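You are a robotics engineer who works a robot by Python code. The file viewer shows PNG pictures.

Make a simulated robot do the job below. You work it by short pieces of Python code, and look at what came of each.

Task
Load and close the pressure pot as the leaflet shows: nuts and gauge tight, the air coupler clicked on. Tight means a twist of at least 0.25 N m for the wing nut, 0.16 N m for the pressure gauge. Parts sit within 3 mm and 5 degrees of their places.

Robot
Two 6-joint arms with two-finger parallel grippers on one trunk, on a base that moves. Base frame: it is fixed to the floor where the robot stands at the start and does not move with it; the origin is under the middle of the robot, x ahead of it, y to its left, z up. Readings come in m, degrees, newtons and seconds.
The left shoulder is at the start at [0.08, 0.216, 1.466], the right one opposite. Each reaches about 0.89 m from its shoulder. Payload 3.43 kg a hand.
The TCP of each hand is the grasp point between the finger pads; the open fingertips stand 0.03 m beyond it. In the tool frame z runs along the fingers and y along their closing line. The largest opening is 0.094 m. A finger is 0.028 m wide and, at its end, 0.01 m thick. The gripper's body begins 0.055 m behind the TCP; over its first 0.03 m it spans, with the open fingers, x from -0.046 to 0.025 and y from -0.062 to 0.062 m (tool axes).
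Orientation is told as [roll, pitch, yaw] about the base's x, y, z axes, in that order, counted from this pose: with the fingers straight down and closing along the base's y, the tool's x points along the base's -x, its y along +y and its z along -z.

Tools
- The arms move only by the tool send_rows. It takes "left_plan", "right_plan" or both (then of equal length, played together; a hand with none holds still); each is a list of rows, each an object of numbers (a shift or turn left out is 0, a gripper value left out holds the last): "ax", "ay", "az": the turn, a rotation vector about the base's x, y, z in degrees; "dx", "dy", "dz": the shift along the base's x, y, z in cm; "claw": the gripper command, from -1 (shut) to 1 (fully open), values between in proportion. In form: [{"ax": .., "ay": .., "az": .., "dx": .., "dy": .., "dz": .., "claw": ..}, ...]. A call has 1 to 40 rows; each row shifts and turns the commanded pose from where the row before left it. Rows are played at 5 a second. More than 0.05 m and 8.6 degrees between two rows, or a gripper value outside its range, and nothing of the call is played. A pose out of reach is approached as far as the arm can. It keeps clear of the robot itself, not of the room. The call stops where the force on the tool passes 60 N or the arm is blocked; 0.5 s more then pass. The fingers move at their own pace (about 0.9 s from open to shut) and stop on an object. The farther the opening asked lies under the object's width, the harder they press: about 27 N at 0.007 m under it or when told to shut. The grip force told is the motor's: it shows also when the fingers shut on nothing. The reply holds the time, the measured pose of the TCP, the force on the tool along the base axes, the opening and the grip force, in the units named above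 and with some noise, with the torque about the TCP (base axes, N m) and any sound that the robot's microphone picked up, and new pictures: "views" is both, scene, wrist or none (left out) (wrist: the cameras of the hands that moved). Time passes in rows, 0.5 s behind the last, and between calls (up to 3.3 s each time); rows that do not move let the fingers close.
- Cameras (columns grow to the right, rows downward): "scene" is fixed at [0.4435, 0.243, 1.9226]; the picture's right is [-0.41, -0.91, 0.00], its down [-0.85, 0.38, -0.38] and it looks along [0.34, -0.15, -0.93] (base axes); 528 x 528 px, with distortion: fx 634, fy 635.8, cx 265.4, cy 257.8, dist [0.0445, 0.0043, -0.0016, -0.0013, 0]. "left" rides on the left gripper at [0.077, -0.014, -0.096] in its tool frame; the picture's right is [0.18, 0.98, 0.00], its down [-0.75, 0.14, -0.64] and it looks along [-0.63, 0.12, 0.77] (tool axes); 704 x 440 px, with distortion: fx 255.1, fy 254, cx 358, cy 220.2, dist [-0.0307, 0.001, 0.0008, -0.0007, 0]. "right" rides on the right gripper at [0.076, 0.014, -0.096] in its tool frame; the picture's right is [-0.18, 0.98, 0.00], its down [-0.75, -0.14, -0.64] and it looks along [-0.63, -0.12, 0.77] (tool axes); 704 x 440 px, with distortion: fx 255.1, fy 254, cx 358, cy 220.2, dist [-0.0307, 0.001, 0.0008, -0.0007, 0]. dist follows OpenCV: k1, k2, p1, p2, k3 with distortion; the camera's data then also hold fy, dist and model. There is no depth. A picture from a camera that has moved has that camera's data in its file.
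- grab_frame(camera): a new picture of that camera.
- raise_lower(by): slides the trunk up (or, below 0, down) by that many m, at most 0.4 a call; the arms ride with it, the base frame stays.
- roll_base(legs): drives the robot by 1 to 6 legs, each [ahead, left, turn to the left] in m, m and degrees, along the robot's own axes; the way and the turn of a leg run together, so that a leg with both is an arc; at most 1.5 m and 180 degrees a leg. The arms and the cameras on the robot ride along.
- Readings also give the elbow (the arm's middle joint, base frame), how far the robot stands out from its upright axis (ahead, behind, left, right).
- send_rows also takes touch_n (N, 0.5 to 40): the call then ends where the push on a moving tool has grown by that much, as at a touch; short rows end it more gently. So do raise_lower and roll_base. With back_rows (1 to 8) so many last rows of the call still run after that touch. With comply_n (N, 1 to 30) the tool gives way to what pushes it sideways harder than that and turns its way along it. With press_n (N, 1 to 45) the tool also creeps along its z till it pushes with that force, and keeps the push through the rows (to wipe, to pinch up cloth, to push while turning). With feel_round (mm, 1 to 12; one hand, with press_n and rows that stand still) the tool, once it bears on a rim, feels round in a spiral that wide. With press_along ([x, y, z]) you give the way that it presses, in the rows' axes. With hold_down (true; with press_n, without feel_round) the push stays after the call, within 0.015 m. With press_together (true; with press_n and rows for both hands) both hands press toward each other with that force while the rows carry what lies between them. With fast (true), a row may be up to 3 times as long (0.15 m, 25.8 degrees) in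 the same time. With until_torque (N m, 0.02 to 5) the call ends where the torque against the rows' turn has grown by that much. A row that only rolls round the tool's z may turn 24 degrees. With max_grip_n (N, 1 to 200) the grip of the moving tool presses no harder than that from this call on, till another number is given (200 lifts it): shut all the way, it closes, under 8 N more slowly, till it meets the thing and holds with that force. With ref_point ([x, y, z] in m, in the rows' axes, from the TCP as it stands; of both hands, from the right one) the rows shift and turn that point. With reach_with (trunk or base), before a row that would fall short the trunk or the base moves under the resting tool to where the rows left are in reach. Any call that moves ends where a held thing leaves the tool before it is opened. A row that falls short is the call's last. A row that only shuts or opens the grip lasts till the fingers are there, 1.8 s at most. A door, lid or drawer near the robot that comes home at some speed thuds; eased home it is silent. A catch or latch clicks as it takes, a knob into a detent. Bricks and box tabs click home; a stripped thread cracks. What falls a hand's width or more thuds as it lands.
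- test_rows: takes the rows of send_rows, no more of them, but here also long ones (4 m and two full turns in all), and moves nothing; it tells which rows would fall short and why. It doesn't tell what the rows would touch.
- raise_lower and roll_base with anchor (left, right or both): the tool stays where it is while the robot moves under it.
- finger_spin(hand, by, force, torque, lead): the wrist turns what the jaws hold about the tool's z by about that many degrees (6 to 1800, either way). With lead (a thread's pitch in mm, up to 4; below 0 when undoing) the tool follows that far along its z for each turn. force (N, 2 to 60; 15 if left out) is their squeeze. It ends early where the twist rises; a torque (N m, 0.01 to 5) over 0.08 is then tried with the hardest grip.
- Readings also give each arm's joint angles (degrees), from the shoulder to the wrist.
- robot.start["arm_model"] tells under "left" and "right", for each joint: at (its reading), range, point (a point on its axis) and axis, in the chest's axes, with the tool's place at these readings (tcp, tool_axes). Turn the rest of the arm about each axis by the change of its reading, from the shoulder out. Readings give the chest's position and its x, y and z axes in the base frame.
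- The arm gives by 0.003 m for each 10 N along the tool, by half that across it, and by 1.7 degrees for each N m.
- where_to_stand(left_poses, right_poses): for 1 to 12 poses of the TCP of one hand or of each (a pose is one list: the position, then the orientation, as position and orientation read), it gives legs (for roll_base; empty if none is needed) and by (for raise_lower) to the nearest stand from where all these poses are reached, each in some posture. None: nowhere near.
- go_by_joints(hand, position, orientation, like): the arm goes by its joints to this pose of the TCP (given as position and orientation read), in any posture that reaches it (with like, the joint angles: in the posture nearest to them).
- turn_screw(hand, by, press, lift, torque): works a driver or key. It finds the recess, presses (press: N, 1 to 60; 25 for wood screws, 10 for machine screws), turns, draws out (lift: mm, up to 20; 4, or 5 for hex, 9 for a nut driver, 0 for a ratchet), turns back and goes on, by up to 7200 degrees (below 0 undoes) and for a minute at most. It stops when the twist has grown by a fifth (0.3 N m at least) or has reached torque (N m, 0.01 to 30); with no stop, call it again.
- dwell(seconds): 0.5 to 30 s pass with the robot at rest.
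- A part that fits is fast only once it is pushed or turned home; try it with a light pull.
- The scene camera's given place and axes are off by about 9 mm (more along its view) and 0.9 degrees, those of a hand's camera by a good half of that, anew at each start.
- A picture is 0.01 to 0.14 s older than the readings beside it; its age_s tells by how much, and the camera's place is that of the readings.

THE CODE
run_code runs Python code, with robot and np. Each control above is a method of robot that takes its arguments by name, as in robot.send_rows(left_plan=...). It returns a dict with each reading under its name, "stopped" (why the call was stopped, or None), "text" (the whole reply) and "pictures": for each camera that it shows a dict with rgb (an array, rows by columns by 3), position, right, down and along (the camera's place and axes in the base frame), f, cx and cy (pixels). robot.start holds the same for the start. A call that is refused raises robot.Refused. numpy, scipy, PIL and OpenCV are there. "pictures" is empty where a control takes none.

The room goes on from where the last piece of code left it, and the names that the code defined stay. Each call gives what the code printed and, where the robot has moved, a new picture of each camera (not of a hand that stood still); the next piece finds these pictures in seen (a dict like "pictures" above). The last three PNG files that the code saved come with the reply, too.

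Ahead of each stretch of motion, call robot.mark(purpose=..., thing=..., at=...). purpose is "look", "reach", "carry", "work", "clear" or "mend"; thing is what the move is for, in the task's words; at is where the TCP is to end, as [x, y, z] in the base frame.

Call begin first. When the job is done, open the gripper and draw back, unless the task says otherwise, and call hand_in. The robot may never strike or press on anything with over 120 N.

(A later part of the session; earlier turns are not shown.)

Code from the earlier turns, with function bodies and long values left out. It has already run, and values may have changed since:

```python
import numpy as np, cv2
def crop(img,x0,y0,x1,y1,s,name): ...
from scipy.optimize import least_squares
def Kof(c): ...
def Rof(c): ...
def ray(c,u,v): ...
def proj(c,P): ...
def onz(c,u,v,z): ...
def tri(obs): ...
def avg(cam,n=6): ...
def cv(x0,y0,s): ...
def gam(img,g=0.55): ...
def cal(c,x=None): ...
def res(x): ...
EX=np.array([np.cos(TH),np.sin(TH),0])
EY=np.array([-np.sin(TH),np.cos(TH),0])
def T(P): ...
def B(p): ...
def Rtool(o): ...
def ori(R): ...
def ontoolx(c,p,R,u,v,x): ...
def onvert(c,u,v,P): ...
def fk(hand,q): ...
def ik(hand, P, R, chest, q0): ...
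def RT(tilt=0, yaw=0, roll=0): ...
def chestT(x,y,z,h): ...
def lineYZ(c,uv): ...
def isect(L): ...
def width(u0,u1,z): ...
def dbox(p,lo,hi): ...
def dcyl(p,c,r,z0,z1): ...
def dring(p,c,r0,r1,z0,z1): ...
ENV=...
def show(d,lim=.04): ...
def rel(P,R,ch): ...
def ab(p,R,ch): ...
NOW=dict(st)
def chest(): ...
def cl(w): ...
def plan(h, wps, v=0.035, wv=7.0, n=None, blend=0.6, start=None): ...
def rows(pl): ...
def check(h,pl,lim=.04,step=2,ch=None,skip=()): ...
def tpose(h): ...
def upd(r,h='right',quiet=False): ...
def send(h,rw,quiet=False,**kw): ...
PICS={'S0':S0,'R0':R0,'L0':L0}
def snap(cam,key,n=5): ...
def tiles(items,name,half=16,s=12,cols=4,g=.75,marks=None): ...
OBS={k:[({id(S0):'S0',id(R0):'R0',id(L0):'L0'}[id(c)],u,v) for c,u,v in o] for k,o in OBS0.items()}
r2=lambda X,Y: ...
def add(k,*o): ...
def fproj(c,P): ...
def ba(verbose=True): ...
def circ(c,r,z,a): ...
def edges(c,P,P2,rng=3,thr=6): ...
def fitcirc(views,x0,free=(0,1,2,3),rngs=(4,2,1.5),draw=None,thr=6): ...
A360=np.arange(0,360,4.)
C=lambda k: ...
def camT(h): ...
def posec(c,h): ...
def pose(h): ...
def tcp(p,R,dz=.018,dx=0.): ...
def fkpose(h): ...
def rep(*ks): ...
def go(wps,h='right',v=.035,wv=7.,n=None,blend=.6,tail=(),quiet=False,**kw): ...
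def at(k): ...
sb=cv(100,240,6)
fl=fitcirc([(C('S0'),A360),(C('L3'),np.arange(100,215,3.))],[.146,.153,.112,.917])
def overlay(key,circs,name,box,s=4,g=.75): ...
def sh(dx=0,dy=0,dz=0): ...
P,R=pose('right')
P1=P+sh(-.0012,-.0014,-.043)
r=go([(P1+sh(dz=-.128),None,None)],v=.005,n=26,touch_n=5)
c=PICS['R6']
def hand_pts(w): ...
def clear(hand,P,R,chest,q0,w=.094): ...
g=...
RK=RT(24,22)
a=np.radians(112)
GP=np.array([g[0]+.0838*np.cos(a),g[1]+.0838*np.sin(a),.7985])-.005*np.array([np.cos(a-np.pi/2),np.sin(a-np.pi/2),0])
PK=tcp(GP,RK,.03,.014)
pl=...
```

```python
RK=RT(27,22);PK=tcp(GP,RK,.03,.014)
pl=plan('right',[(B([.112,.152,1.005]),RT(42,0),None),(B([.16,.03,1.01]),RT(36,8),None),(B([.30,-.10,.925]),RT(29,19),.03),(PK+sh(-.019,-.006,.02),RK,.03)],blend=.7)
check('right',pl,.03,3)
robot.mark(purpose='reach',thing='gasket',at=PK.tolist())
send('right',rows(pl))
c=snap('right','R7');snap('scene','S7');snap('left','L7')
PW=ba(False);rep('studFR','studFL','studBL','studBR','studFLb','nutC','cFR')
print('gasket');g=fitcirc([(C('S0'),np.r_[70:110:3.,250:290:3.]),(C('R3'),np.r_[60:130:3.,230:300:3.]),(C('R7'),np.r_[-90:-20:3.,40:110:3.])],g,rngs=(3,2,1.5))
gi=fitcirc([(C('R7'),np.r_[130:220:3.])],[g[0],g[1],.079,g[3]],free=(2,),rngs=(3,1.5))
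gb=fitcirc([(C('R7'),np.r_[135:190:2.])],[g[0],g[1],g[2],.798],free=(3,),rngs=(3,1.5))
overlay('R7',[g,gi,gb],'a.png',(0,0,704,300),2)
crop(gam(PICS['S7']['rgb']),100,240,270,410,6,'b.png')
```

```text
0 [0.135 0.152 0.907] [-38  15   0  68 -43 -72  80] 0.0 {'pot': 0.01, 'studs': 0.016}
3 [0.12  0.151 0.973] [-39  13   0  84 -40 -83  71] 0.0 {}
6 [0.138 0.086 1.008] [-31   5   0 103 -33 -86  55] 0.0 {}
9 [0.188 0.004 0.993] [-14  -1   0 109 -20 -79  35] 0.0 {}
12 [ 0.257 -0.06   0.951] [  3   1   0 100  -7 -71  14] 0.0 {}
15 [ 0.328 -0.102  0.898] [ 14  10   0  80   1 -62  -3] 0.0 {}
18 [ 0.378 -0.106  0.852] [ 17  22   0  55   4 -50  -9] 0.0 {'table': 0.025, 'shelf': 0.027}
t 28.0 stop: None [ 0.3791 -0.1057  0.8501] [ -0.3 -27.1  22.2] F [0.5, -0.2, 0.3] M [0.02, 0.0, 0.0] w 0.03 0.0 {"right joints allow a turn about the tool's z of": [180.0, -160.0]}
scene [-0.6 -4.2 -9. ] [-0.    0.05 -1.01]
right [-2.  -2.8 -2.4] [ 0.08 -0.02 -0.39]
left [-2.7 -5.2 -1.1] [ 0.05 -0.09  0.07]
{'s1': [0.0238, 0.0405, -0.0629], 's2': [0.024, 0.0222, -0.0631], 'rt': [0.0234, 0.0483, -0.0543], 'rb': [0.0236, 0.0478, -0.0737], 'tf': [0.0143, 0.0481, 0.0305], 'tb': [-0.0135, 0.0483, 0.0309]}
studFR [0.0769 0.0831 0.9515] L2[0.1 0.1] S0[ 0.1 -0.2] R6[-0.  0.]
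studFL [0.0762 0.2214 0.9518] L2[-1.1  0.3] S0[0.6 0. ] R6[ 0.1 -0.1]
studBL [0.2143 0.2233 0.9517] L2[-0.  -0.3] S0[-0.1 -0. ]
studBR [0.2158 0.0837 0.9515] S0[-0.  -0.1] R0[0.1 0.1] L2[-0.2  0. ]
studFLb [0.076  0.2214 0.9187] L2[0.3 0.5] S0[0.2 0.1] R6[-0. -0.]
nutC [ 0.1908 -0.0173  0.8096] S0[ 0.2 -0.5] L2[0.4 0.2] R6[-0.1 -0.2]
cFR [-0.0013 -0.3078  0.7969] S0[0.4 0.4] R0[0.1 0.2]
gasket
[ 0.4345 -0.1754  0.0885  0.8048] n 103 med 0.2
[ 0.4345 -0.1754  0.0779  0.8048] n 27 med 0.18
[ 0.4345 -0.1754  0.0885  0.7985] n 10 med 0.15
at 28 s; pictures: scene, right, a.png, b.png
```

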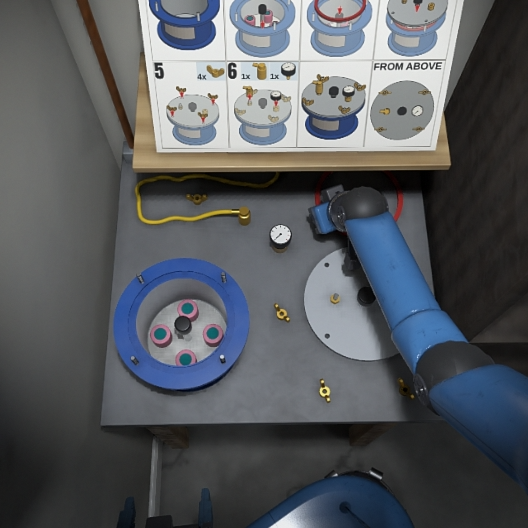

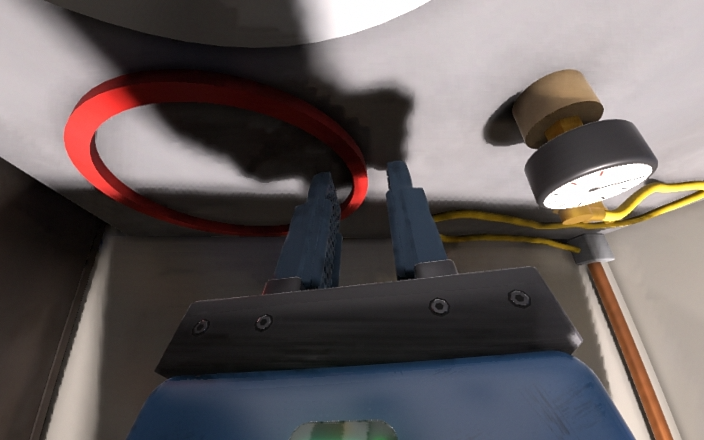

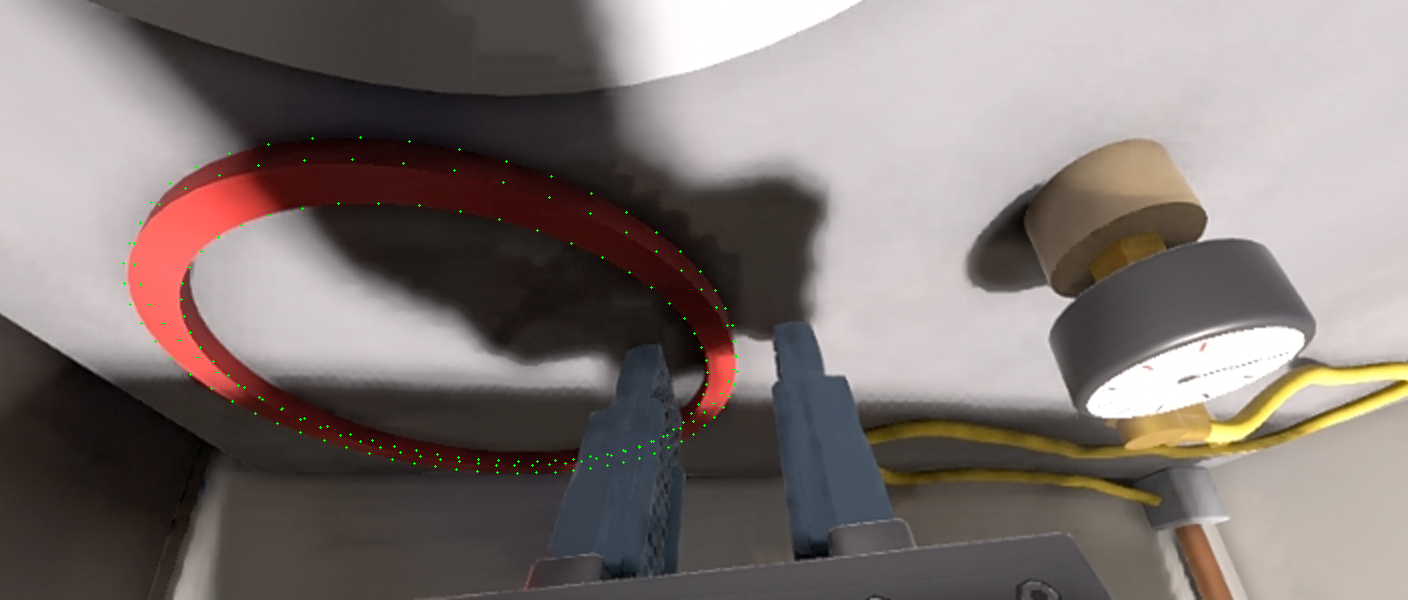

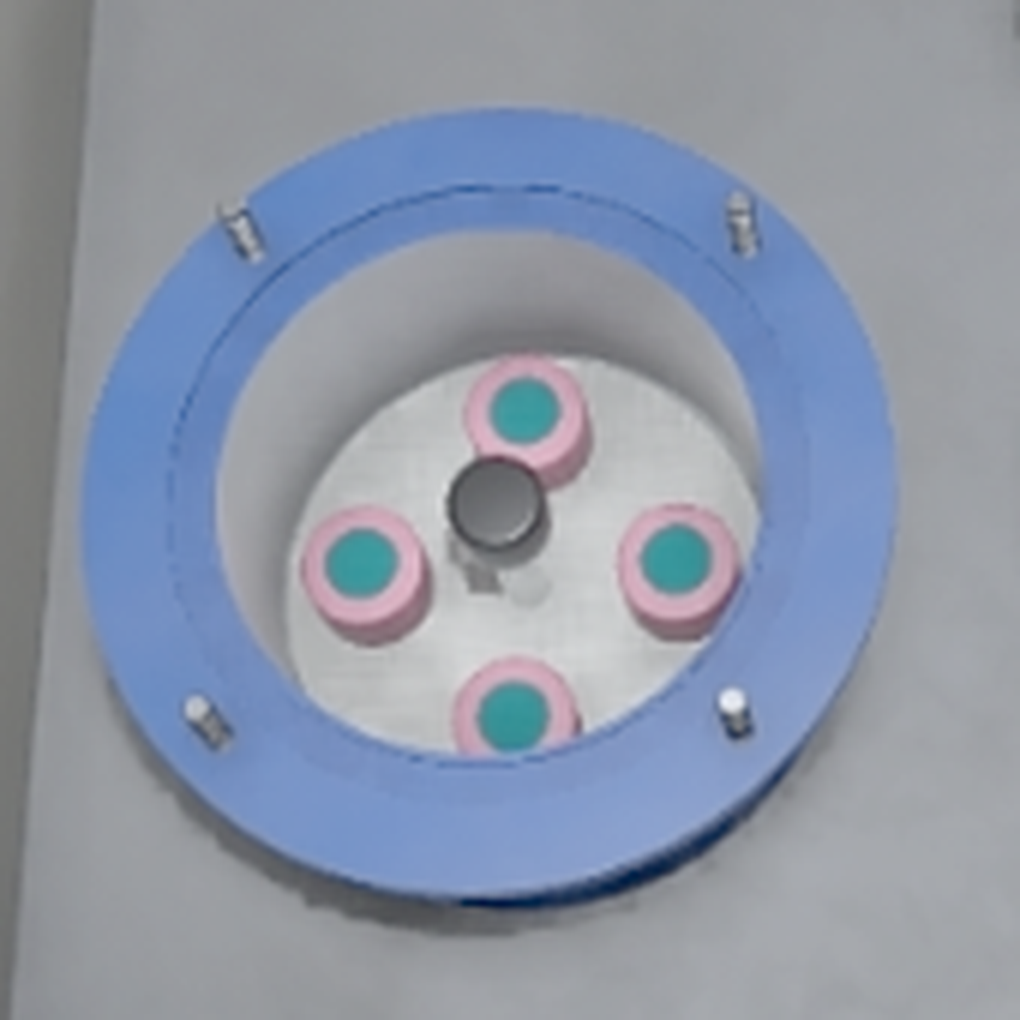

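```python
print('rack',T(onz(C('S7'),*sb(518.75,562.25),.845)).round(4),T(onz(C('S7'),*sb(496,503),.907)).round(4))
fl=fitcirc([(C('S7'),A360),(C('L7'),np.arange(100,215,3.))],fl)
a=np.radians(112);GP=np.array([.4345+.0835*np.cos(a),-.1752+.0835*np.sin(a),.7985])-.004*np.array([np.cos(a-np.pi/2),np.sin(a-np.pi/2),0]);PK=tcp(GP,RK,.03,.014)
go([(PK+sh(dz=.004),RK,.024)],v=.012)
P,R=pose('right')
r=go([(PK+sh(dz=-.003),RK,None)],n=6,touch_n=2.5)
print(T(pose('right')[0]+pose('right')[1]@[.014,0,.03]))
c=snap('right','R8');crop(gam(c['rgb'],.6),250,90,470,250,6,'a.png')
```

```text
rack [0.1442 0.153  0.845 ] [0.1442 0.1526 0.907 ]
[0.1463 0.1532 0.1122 0.9172] n 129 med 0.1
t 29.2 stop: None [ 0.3978 -0.0998  0.8366] [  0.3 -26.9  21.8] F [-0.2, -0.1, 0.0] M [0.03, 0.03, 0.0] w 0.0244 0.2 {"right joints allow a turn about the tool's z of": [180.0, -160.0]}
t 30.7 stop: stopped in row 5 (right hand): the force on the tool changed by as much as was asked; the commanded pose now lies on the row's line, as far along as the tool got [ 0.3979 -0.0987  0.832 ] [  0.3 -26.8  21.8] F [0.0, -0.2, 0.7] M [-0.02, -0.03, 0.0] w 0.0245 0.4 {"right joints allow a turn about the tool's z of": [180.0, -160.0], 'stopped in row 5 (right hand)': "the force on the tool changed by as much as was asked; the commanded pose now lies on the row's line, as far along as the tool got"}
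[ 0.39878753 -0.09815889  0.79895944]
at 31 s; pictures: scene, right, a.png
```

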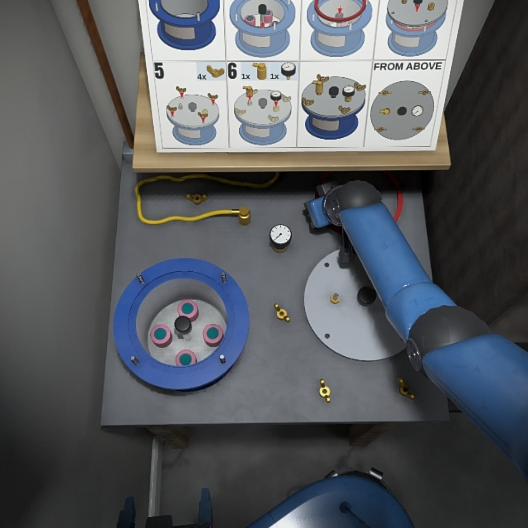

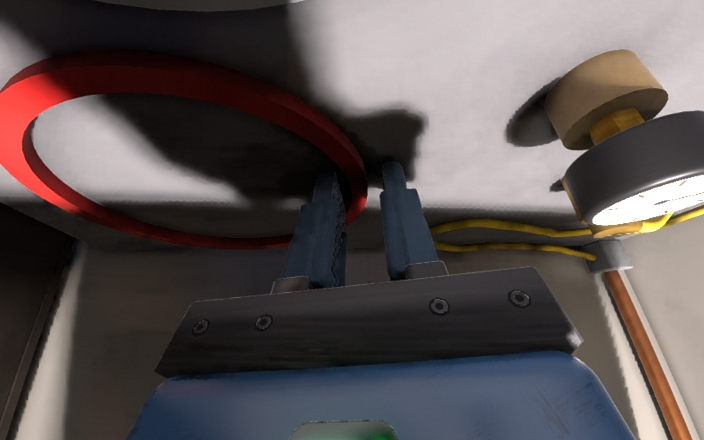

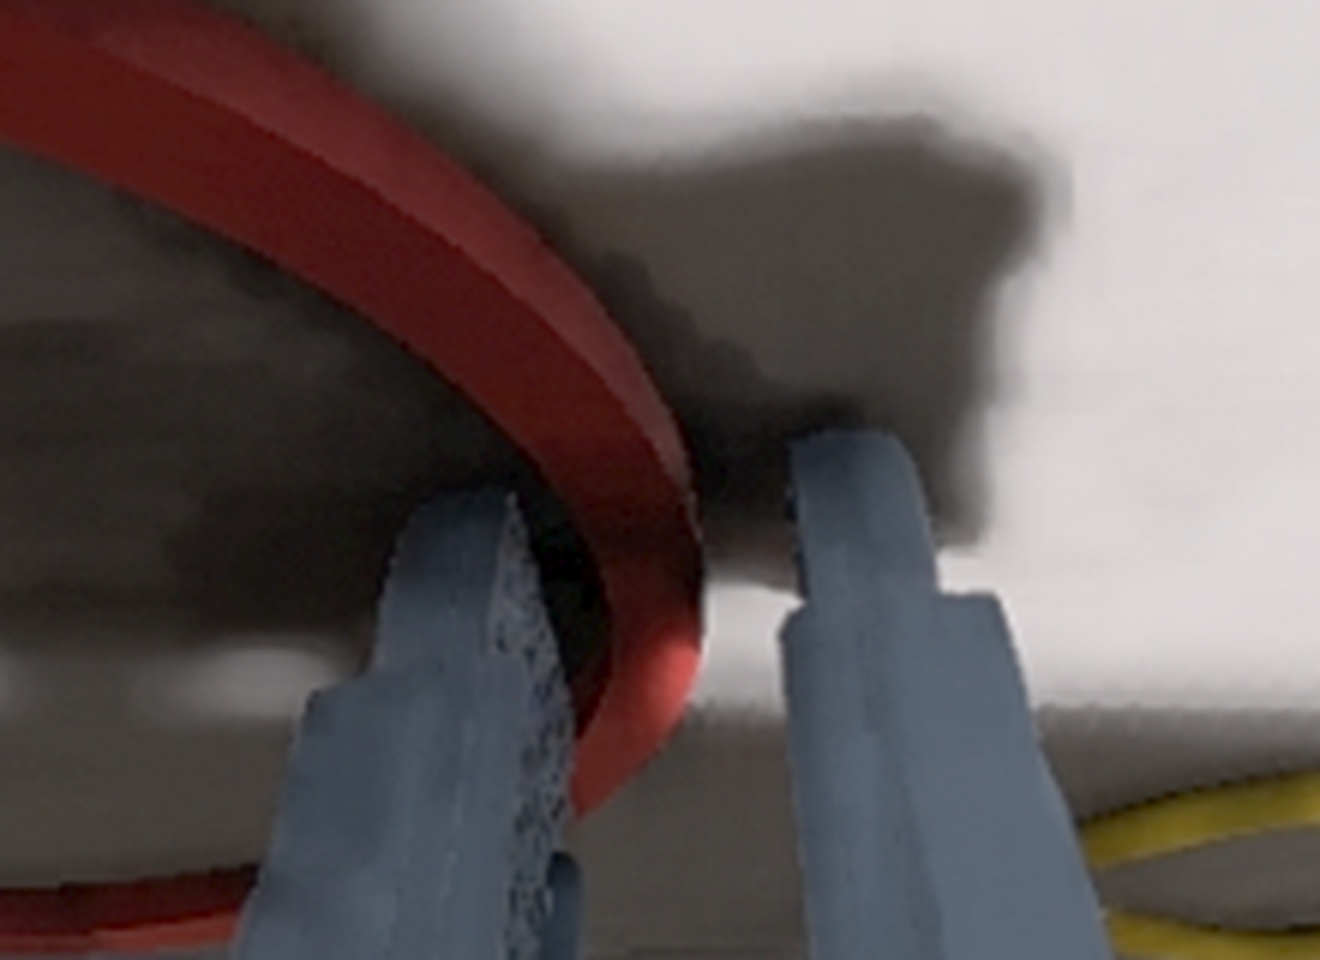

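```python
send('right',[dict(claw=-1)])
Pg,Rg=pose('right');c=snap('right','R9')
robot.mark(purpose='carry',thing='gasket',at=(Pg+sh(.146-.4345,.153+.1752,.12)).tolist())
go([(Pg+sh(-.004,-.001,.013),None,None)],n=3)
c=snap('right','R10');snap('scene','S10');snap('left','L10')
overlay('R9',[g,gi],'a.png',(0,0,500,300),3);d=T(c['tcp'])-T(Pg);d=np.array([d[0],d[1],0,d[2]]);overlay('R10',[g+d,gi+d],'b.png',(0,0,500,300),3)
```

```text
t 31.5 stop: None [ 0.3978 -0.099   0.8322] [  0.2 -26.8  21.8] F [0.4, -1.1, -0.1] M [-0.08, -0.11, 0.0] w 0.0077 26.6 {'left_mean force': [-0.31, 0.01, 0.01], 'right_mean force': [-0.01, -0.28, 1.07], "right joints allow a turn about the tool's z of": [180.0, -160.0]}
t 32.5 stop: None [ 0.3933 -0.1008  0.8452] [  0.5 -26.8  21.7] F [-1.3, 0.3, 0.1] M [0.02, -0.01, 0.04] w 0.0078 26.8 {"right joints allow a turn about the tool's z of": [180.0, -160.0]}
at 32 s; pictures: scene, right, a.png, b.png
```

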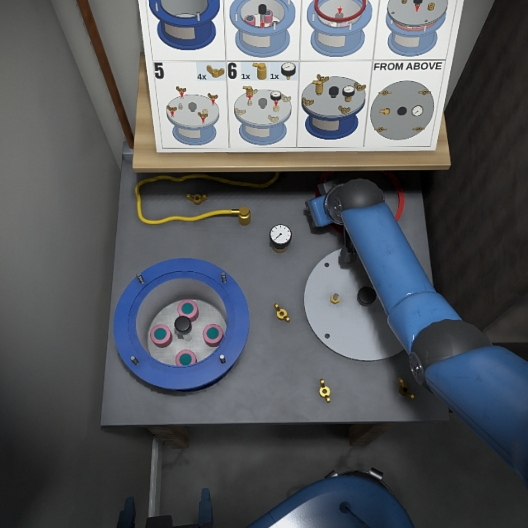

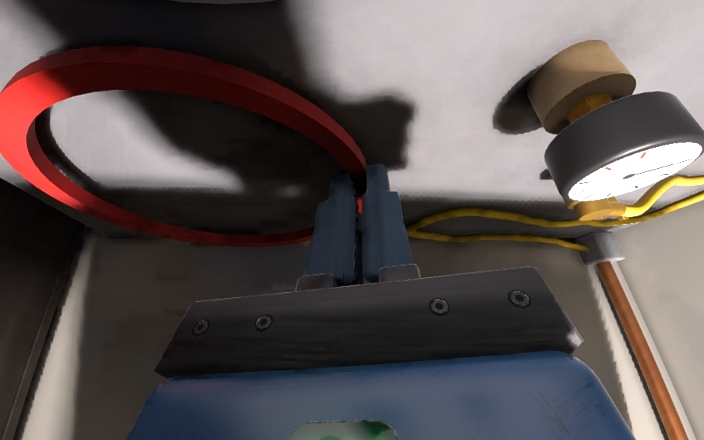

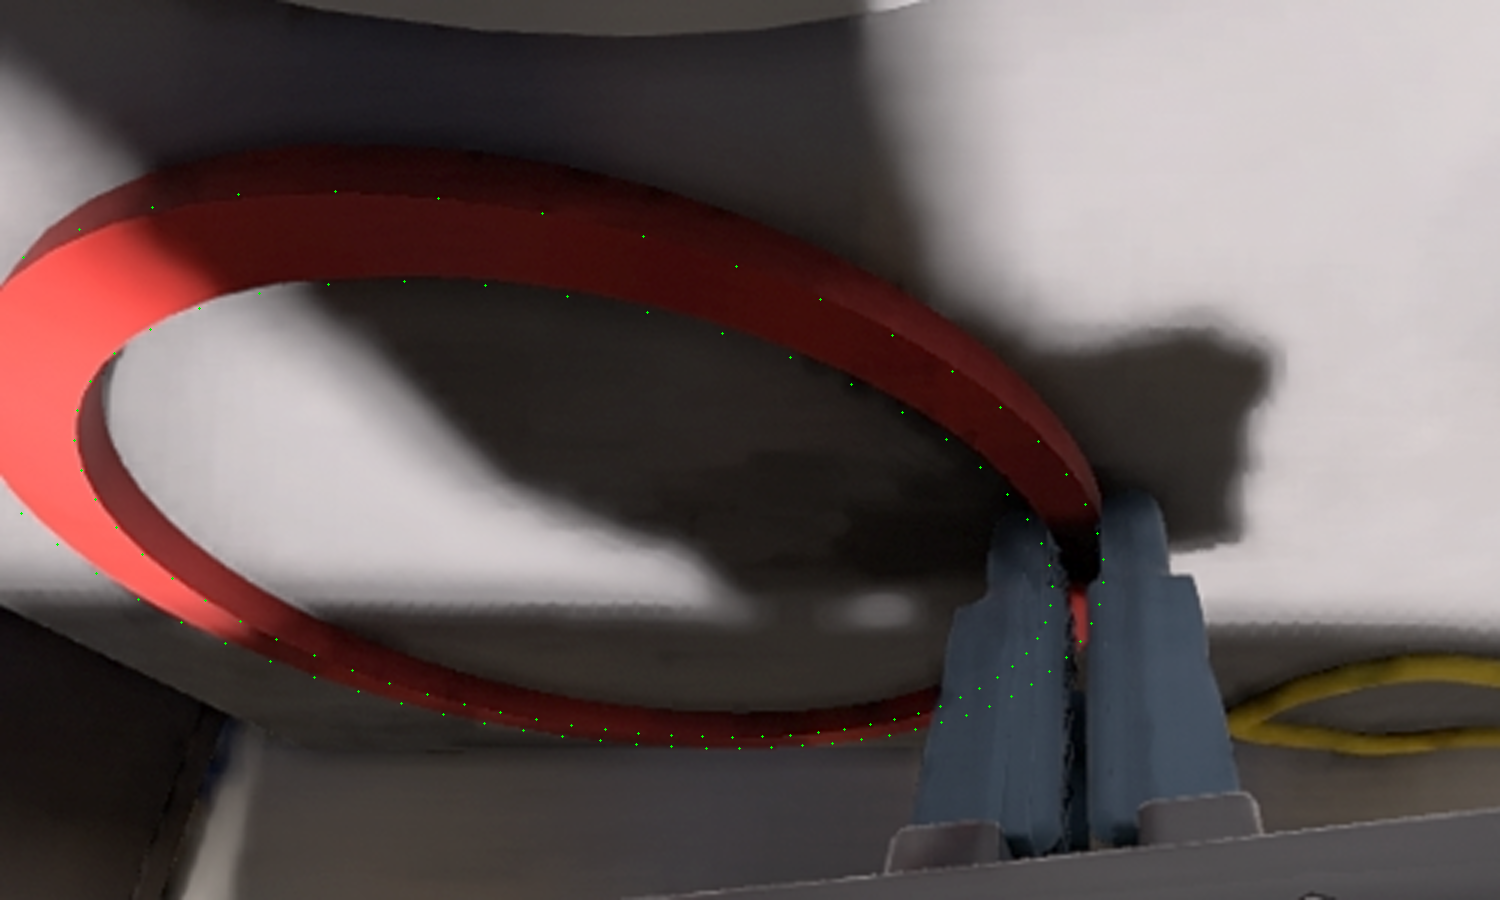

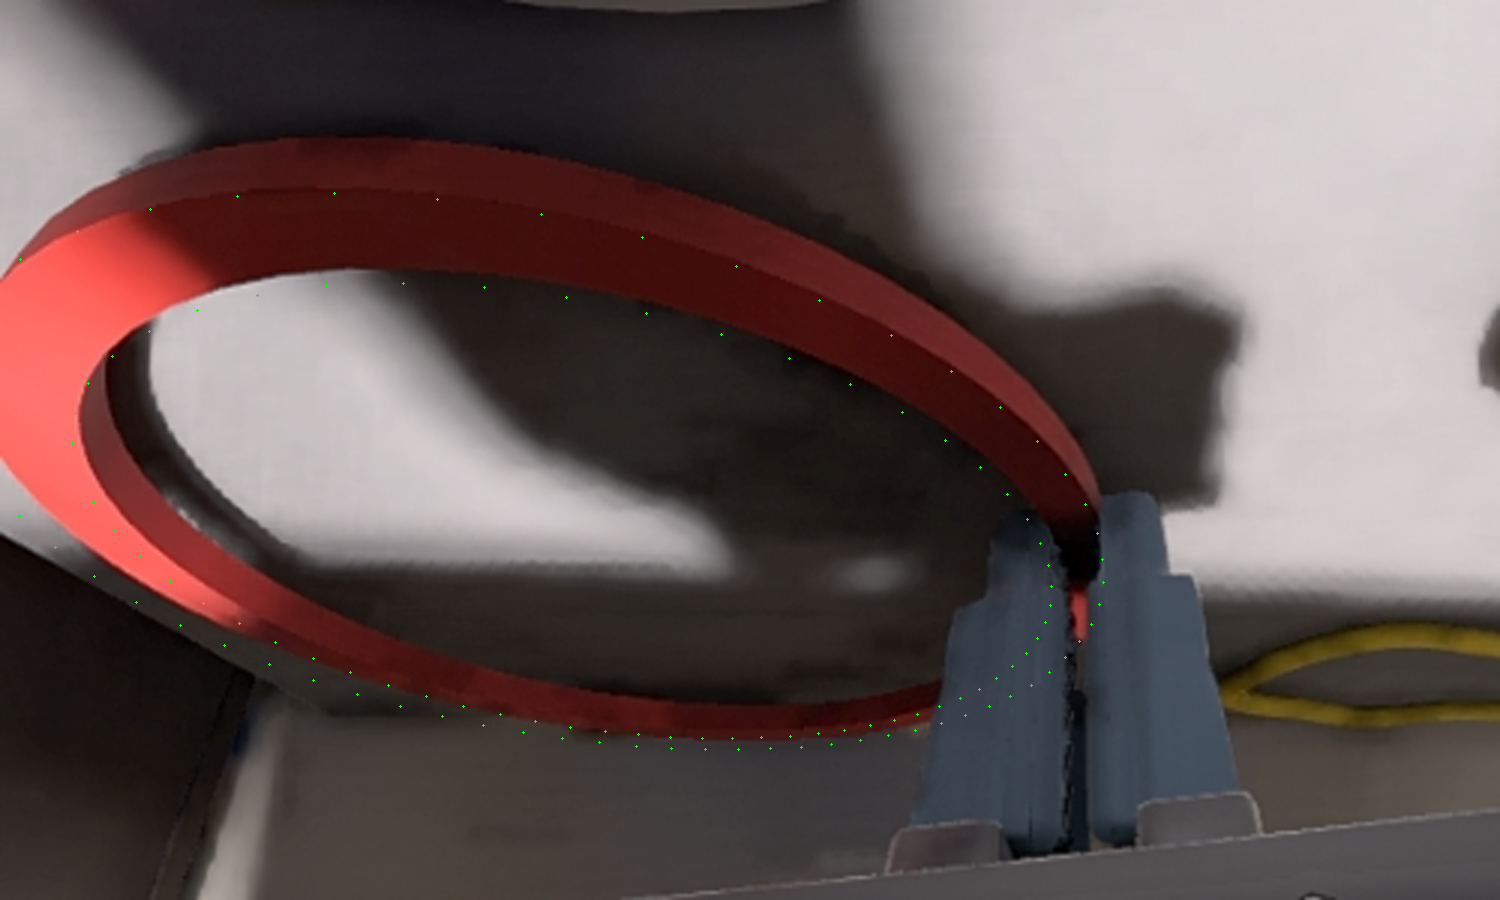

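```python
def atg(x,y,zb): return Pg+sh(x-.4345,y+.1752,zb-.7985)
pl=plan('right',[(atg(.335,-.185,.875),None,None),(atg(.24,-.09,.97),None,None),(atg(.146,.153,.972),None,None)],v=.03,blend=.7)
pl2=plan('right',[(atg(.146,.153,.932),None,None)],v=.015,start=(pl[0][-1],Rg),n=4)
check('right',pl,.03,3)
send('right',rows(pl)+rows(pl2))
c=snap('right','R11');snap('scene','S11');snap('left','L11')
crop(gam(c['rgb'],.75),0,0,520,300,3,'a.png');crop(gam(PICS['S11']['rgb']),100,240,270,410,6,'b.png');crop(gam(PICS['L11']['rgb'],.8),255,150,435,280,7,'c.png')
```

```text
0 [ 0.393 -0.101  0.845] [ 17  26   0  47   5 -46  -9] 0.0 {'table': 0.018, 'shelf': 0.024}
3 [ 0.344 -0.105  0.878] [ 16  14   0  72   3 -59  -7] 0.0 {}
6 [ 0.278 -0.088  0.929] [ 11   4   0  94   1 -71   0] 0.0 {}
9 [ 0.226 -0.036  0.981] [  0   1   0 106  -4 -81  10] 0.0 {}
12 [0.185 0.034 1.004] [-13   4   0 108 -10 -86  22] 0.0 {}
15 [0.153 0.117 1.005] [-24  11   0  99 -15 -87  32] 0.0 {}
18 [0.12  0.201 1.005] [-33  20   0  86 -18 -86  42] 0.0 {}
20 [0.109 0.229 1.006] [-36  23   0  81 -19 -85  44] 0.0 {}
t 37.8 stop: None [0.1101 0.2281 0.966 ] [  0.4 -26.8  21.8] F [0.2, -1.0, 0.1] M [0.02, -0.02, 0.0] w 0.0077 26.9 {"right joints allow a turn about the tool's z of": [120.0, -210.0]}
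at 38 s; pictures: scene, right, a.png, b.png, c.png
```

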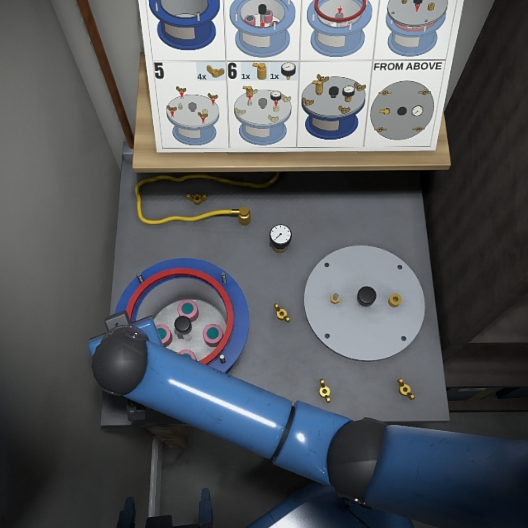

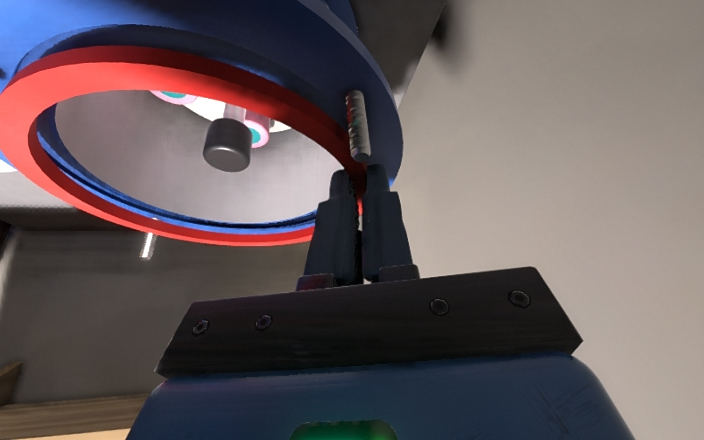

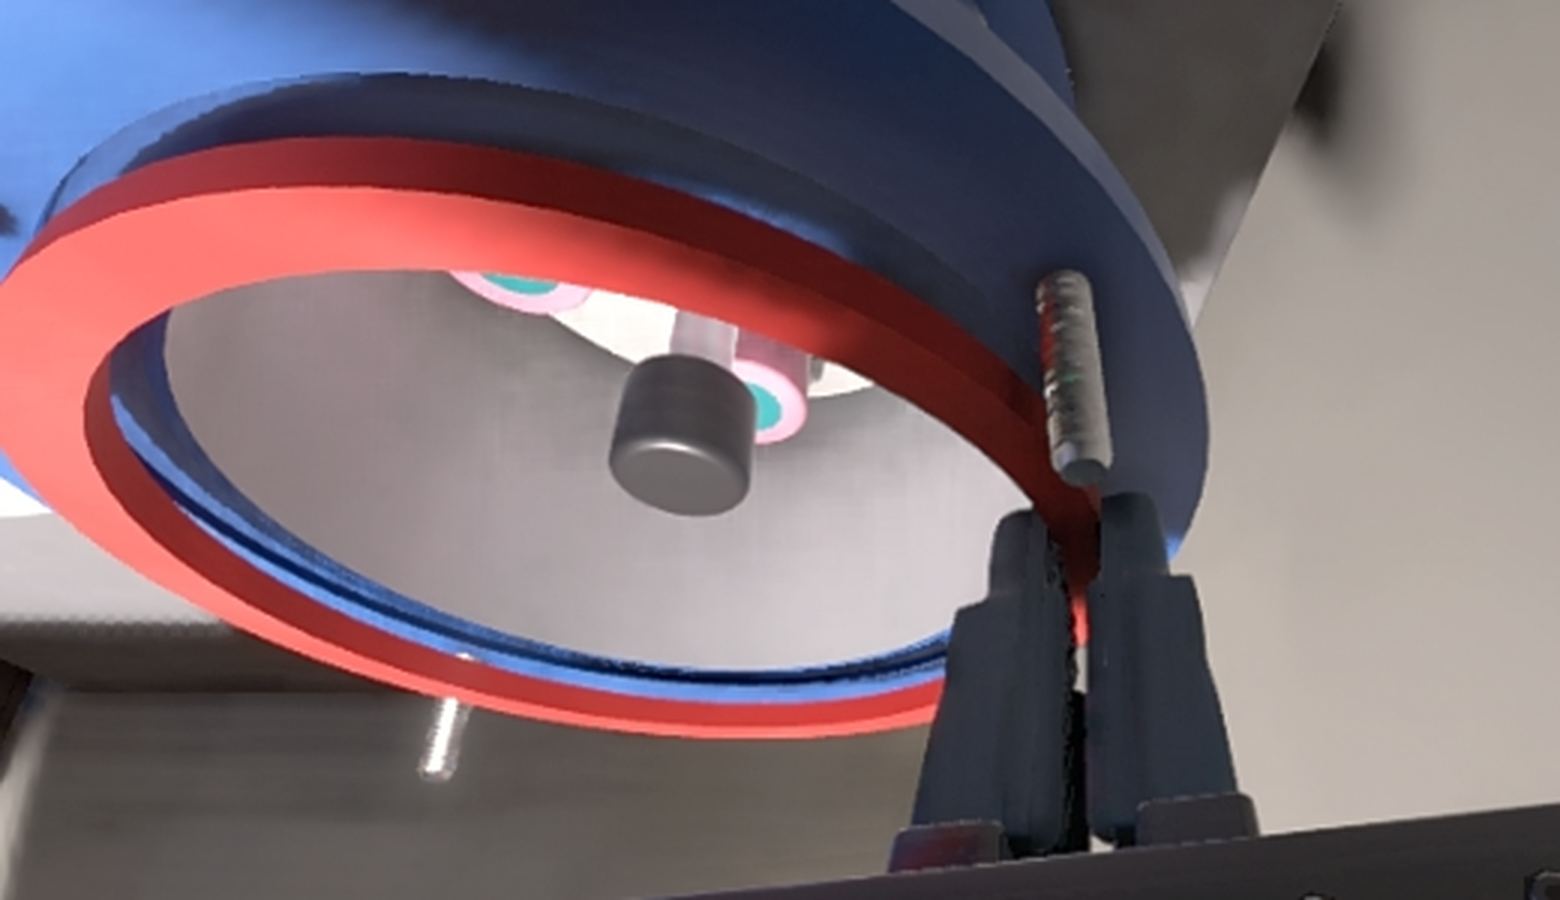

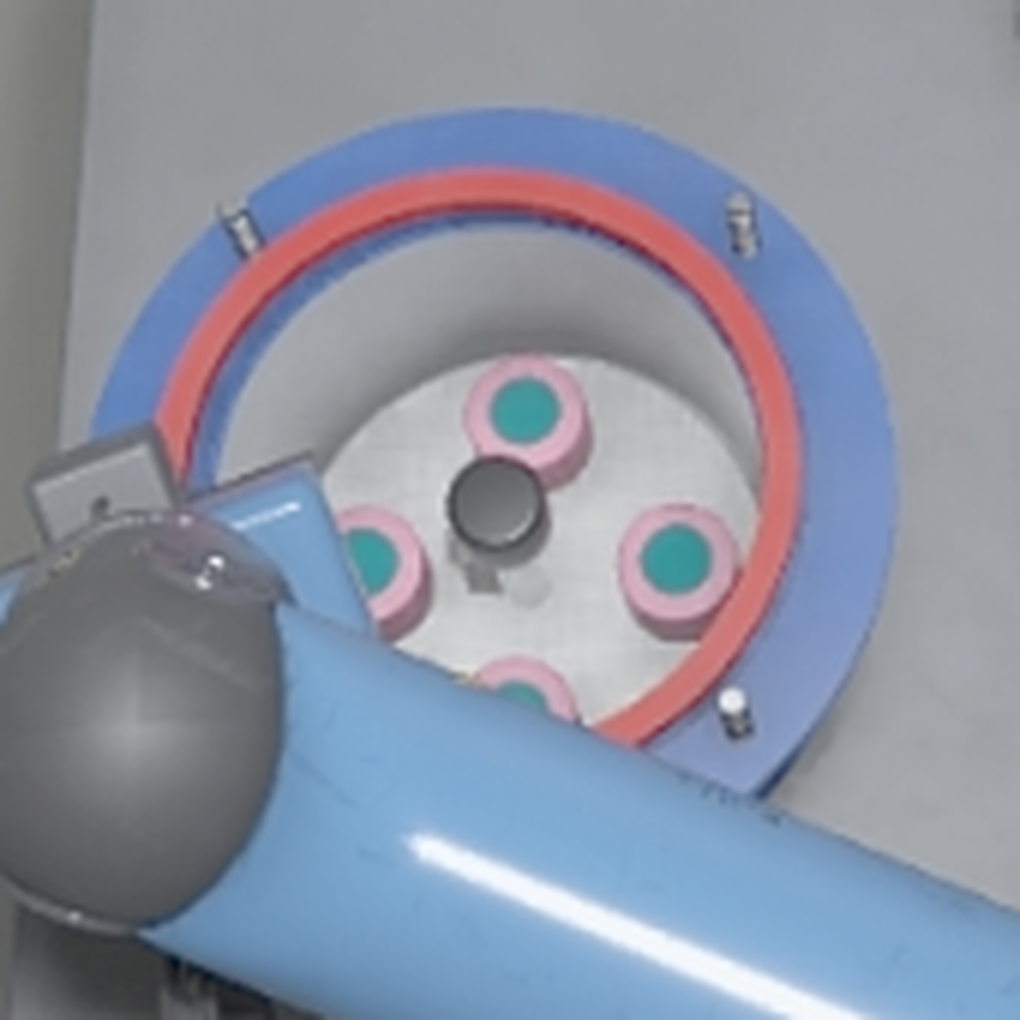

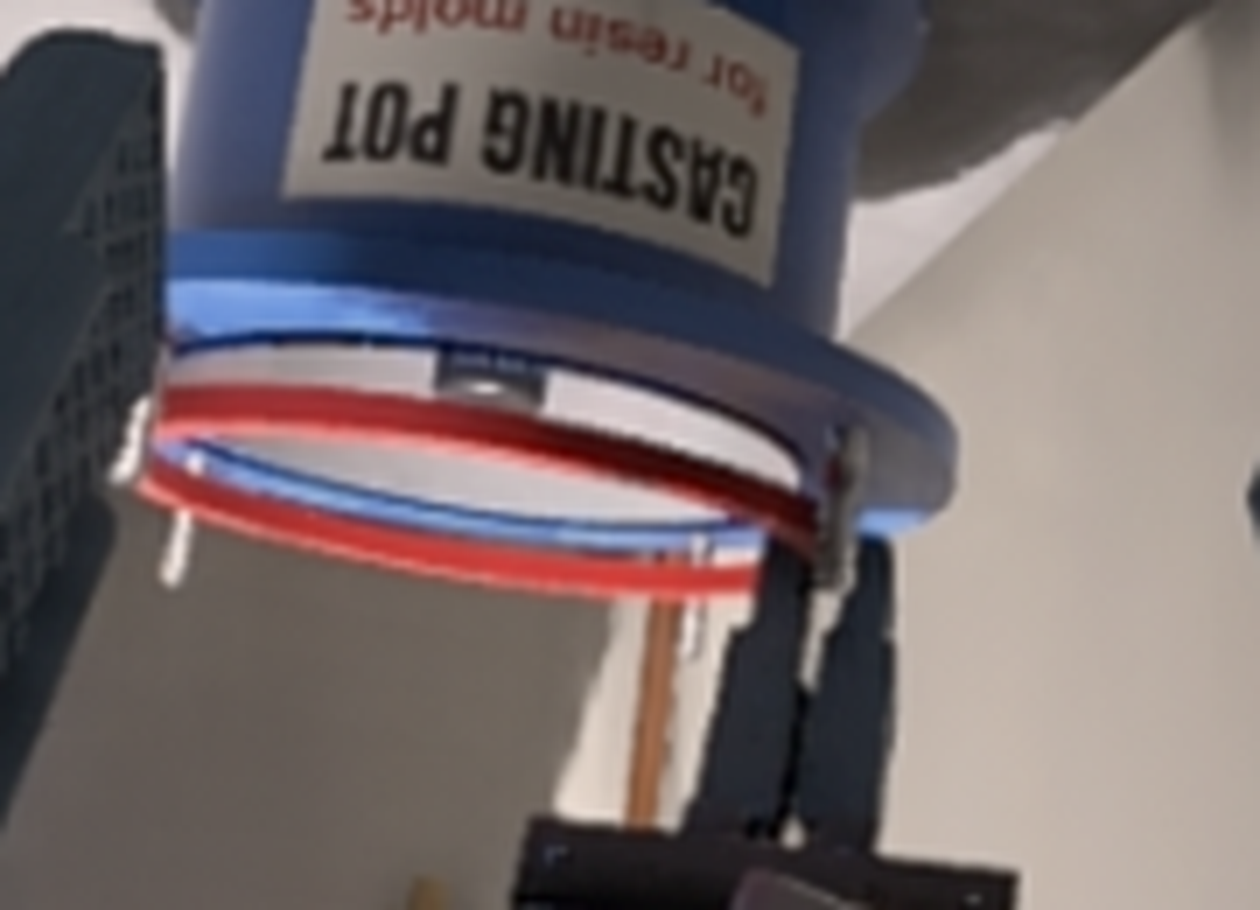

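```python
q=cv(0,0,3);add('studFL',('R11',q(1083,471)));add('studBR',('R11',q(436,773)))
OBS['studFL']=[o for o in OBS['studFL'] if o[0]!='S0']+[('S7',*sb(197,709))]
PW=ba(False);rep('studFL','studBR','studFR','studBL')
def fitmodel(model,x0,free,rngs=(4,2,1.5),thr=5,pr=True):
    # model(x,da) -> list of (cam, points)
    x=np.array(x0,float);free=list(free)
    for rng in rngs:
        E=[edges(c,P,P2,rng,thr) for (c,P),(_,P2) in zip(model(x,0),model(x,.5))]
        def f(y,split=False):
            xx=x.copy();xx[free]=y;r=[((fproj(c,P)-e[:,:2])*e[:,2:]).sum(1) for (c,P),e in zip(model(xx,0),E)];r=[a[~np.isnan(a)] for a in r]
            return r if split else np.concatenate(r)
        s=least_squares(f,x[free],loss='cauchy',f_scale=.3,x_scale=.001);x[free]=s.x
    if pr: print(x.round(4),[(len(a),round(float(np.median(abs(a))),2)) if len(a) else 0 for a in f(s.x,True)])
    return x
def tc(x,r,a,dz=0): P=circ(x,r,x[2]+dz,a);a=np.radians(a);P[:,2]+=r*(x[3]*np.cos(a)+x[4]*np.sin(a));return P
cR,cS,cS7=C('R11'),C('S11'),C('S7')
m=lambda x,d:[(cR,tc(x,x[5],np.r_[145:235:3.,275:380:3.]+d)),(cR,tc(x,x[6],np.r_[130:380:3.]+d)),(cR,tc(x,x[5],np.r_[145:215:3.]+d,-x[7])),(cS,tc(x,x[5],np.r_[-40:80:3.]+d)),(cS,tc(x,x[6],np.r_[-155:-70:3.]+d))]
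xg=fitmodel(m,[.146,.153,.937,0,.02,.0885,.078,.006],range(8))
m=lambda x,d:[(cR,circ(x,x[3],x[2],np.r_[150:220:2.,285:375:3.]+d)),(cR,circ(x,x[4],x[2],np.r_[100:160:2.]+d)),(cS7,circ(x,x[4],x[2],np.r_[-50:130:3.]+d)),(cS7,circ(x,x[4],x[2],np.r_[170:250:3.]+d)),(C('R6'),circ(x,x[4],x[2],np.r_[145:215:2.]+d))]
xp=fitmodel(m,[.146,.153,.918,.0895,.112],range(5),rngs=(2,1.5),thr=3)
overlay('R11',[[xp[0],xp[1],xp[3],xp[2]],[xp[0],xp[1],xp[4],xp[2]]],'a.png',(0,0,500,300),3)
```

```text
scene [-0.6 -5.2 -8.7] [-0.04  0.06 -0.99]
right [-2.  -2.8 -2. ] [ 0.09 -0.05 -0.4 ]
left [-2.7 -5.2 -0.7] [ 0.04 -0.12  0.08]
{'s1': [0.0237, 0.0404, -0.0626], 's2': [0.0239, 0.0221, -0.0628], 'rt': [0.0232, 0.0482, -0.054], 'rb': [0.0235, 0.0477, -0.0734], 'tf': [0.0142, 0.048, 0.0305], 'tb': [-0.0135, 0.0482, 0.0309]}
studFL [0.0771 0.2217 0.9519] L2[-0.9  0.5] R6[-0.1 -0. ] R11[ 2.1 -0.5] S7[ 0.3 -0.2]
studBR [0.2159 0.0833 0.9512] S0[0.1 0.2] R0[0.2 0.1] L2[-0.3 -0.2] R11[0.1 0.5]
studFR [0.0774 0.0831 0.9515] L2[0.1 0.2] S0[ 0.  -0.2] R6[-0.  0.]
studBL [0.2148 0.2231 0.9516] L2[-0.  -0.3] S0[-0.1 -0. ]
[ 0.1454  0.1543  0.9376 -0.0188  0.0214  0.0878  0.0783  0.0079] [(58, 0.19), (83, 0.11), (23, 0.11), (40, 0.12), (24, 0.25)]
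[0.1463 0.153  0.9182 0.0892 0.1121] [(42, 0.29), (6, 0.84), (60, 0.12), (27, 0.15), (27, 0.15)]
at 38 s; pictures: a.png
```

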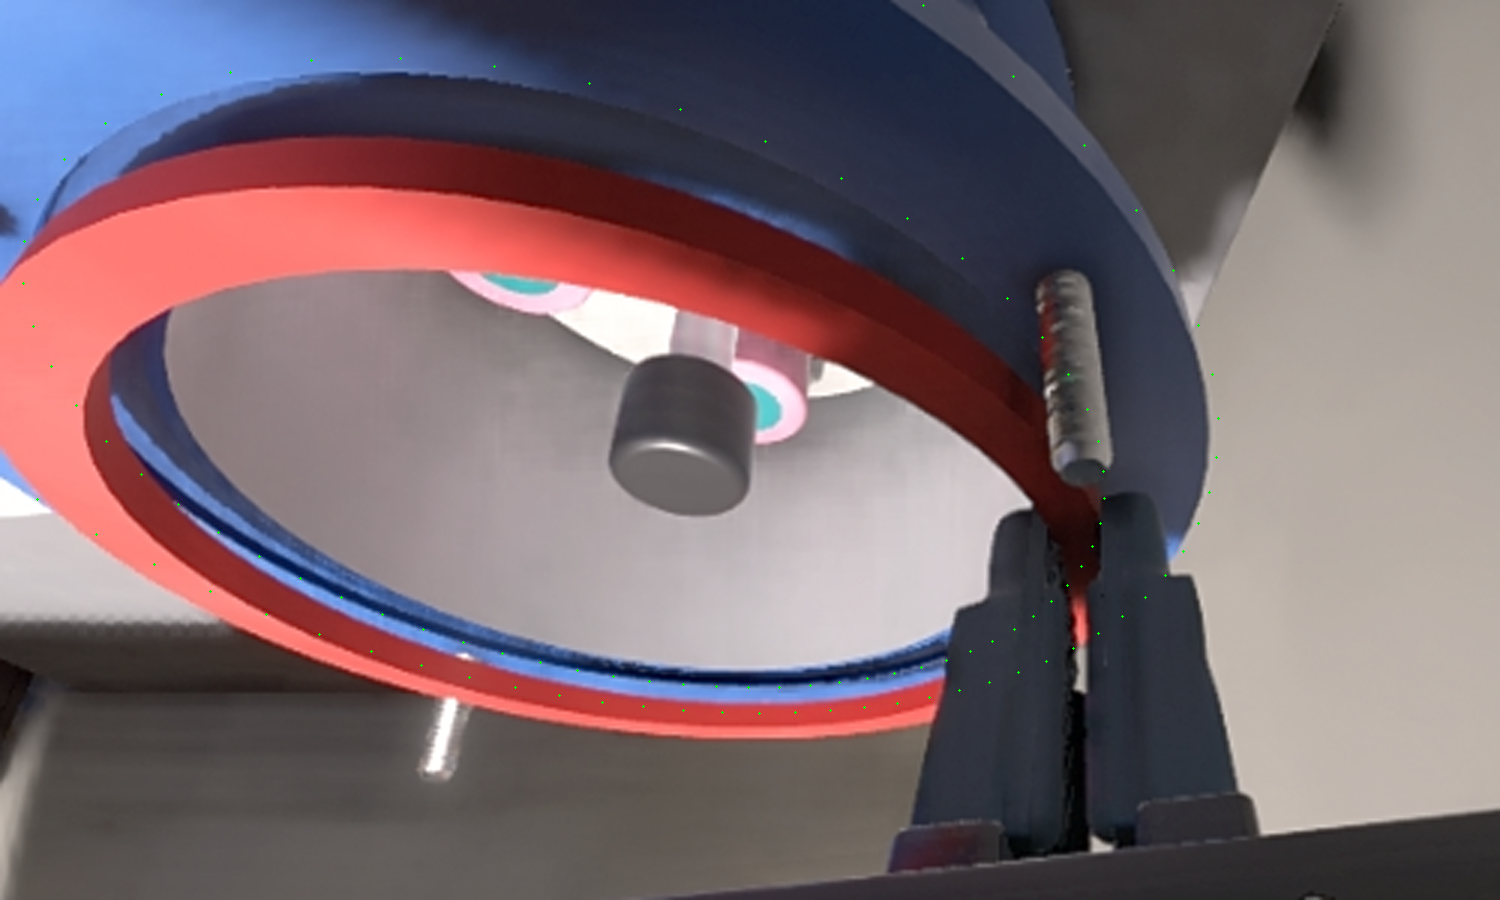

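```python
m=lambda x,d:[(cR,circ(x,x[3],x[2],np.r_[150:218:2.]+d)),(cR,circ(x,x[3],x[2],np.r_[290:375:3.]+d)),(cR,circ(x,x[4],x[2],np.r_[96:152:2.]+d)),(cR,circ(x,x[5],x[2],np.r_[240:300:3.]+d))]
xp=fitmodel(m,[.147,.152,.918,.0888,.112,.075],[0,1,2,3,5],rngs=(3,2,1.5),thr=2)
m=lambda x,d:[(cR,tc(x,x[5],np.r_[145:235:3.,275:380:3.]+d)),(cR,tc(x,x[6],np.r_[130:380:3.]+d)),(cR,tc(x,x[5],np.r_[145:215:3.]+d,-x[7]))]
x=xg.copy();x[5]=.088;xg2=fitmodel(m,x,[0,1,2,3,4,6,7])
m=lambda x,d:[(cS,tc(x,x[5],np.r_[-40:80:3.]+d)),(cS,tc(x,x[6],np.r_[-155:-70:3.]+d)),(cS,tc(x,x[6],np.r_[-40:80:3.]+d)),(cS,tc(x,x[5],np.r_[-155:-70:3.]+d))]
fitmodel(m,xg2,[0,1],rngs=(1.5,1));fitcirc([(cS,np.r_[-140:70:3.])],[.146,.153,.112,.918],free=(0,1))
overlay('R11',[[xp[0],xp[1],xp[k],xp[2]] for k in(3,4,5)],'a.png',(0,0,500,300),3)
```

```text
[0.1472 0.1516 0.9179 0.0883 0.112  0.075 ] [(34, 0.1), (29, 0.1), (28, 0.1), (20, 0.08)]
[ 0.1462  0.1536  0.9368 -0.0169  0.0185  0.088   0.0785  0.008 ] [(58, 0.21), (83, 0.11), (23, 0.09)]
[ 0.1453  0.1551  0.9368 -0.0169  0.0185  0.088   0.0785  0.008 ] [(40, 0.03), (24, 0.11), (40, 0.12), (29, 0.19)]
[0.1467 0.153  0.112  0.918 ] n 70 med 0.1
at 38 s; pictures: a.png
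```

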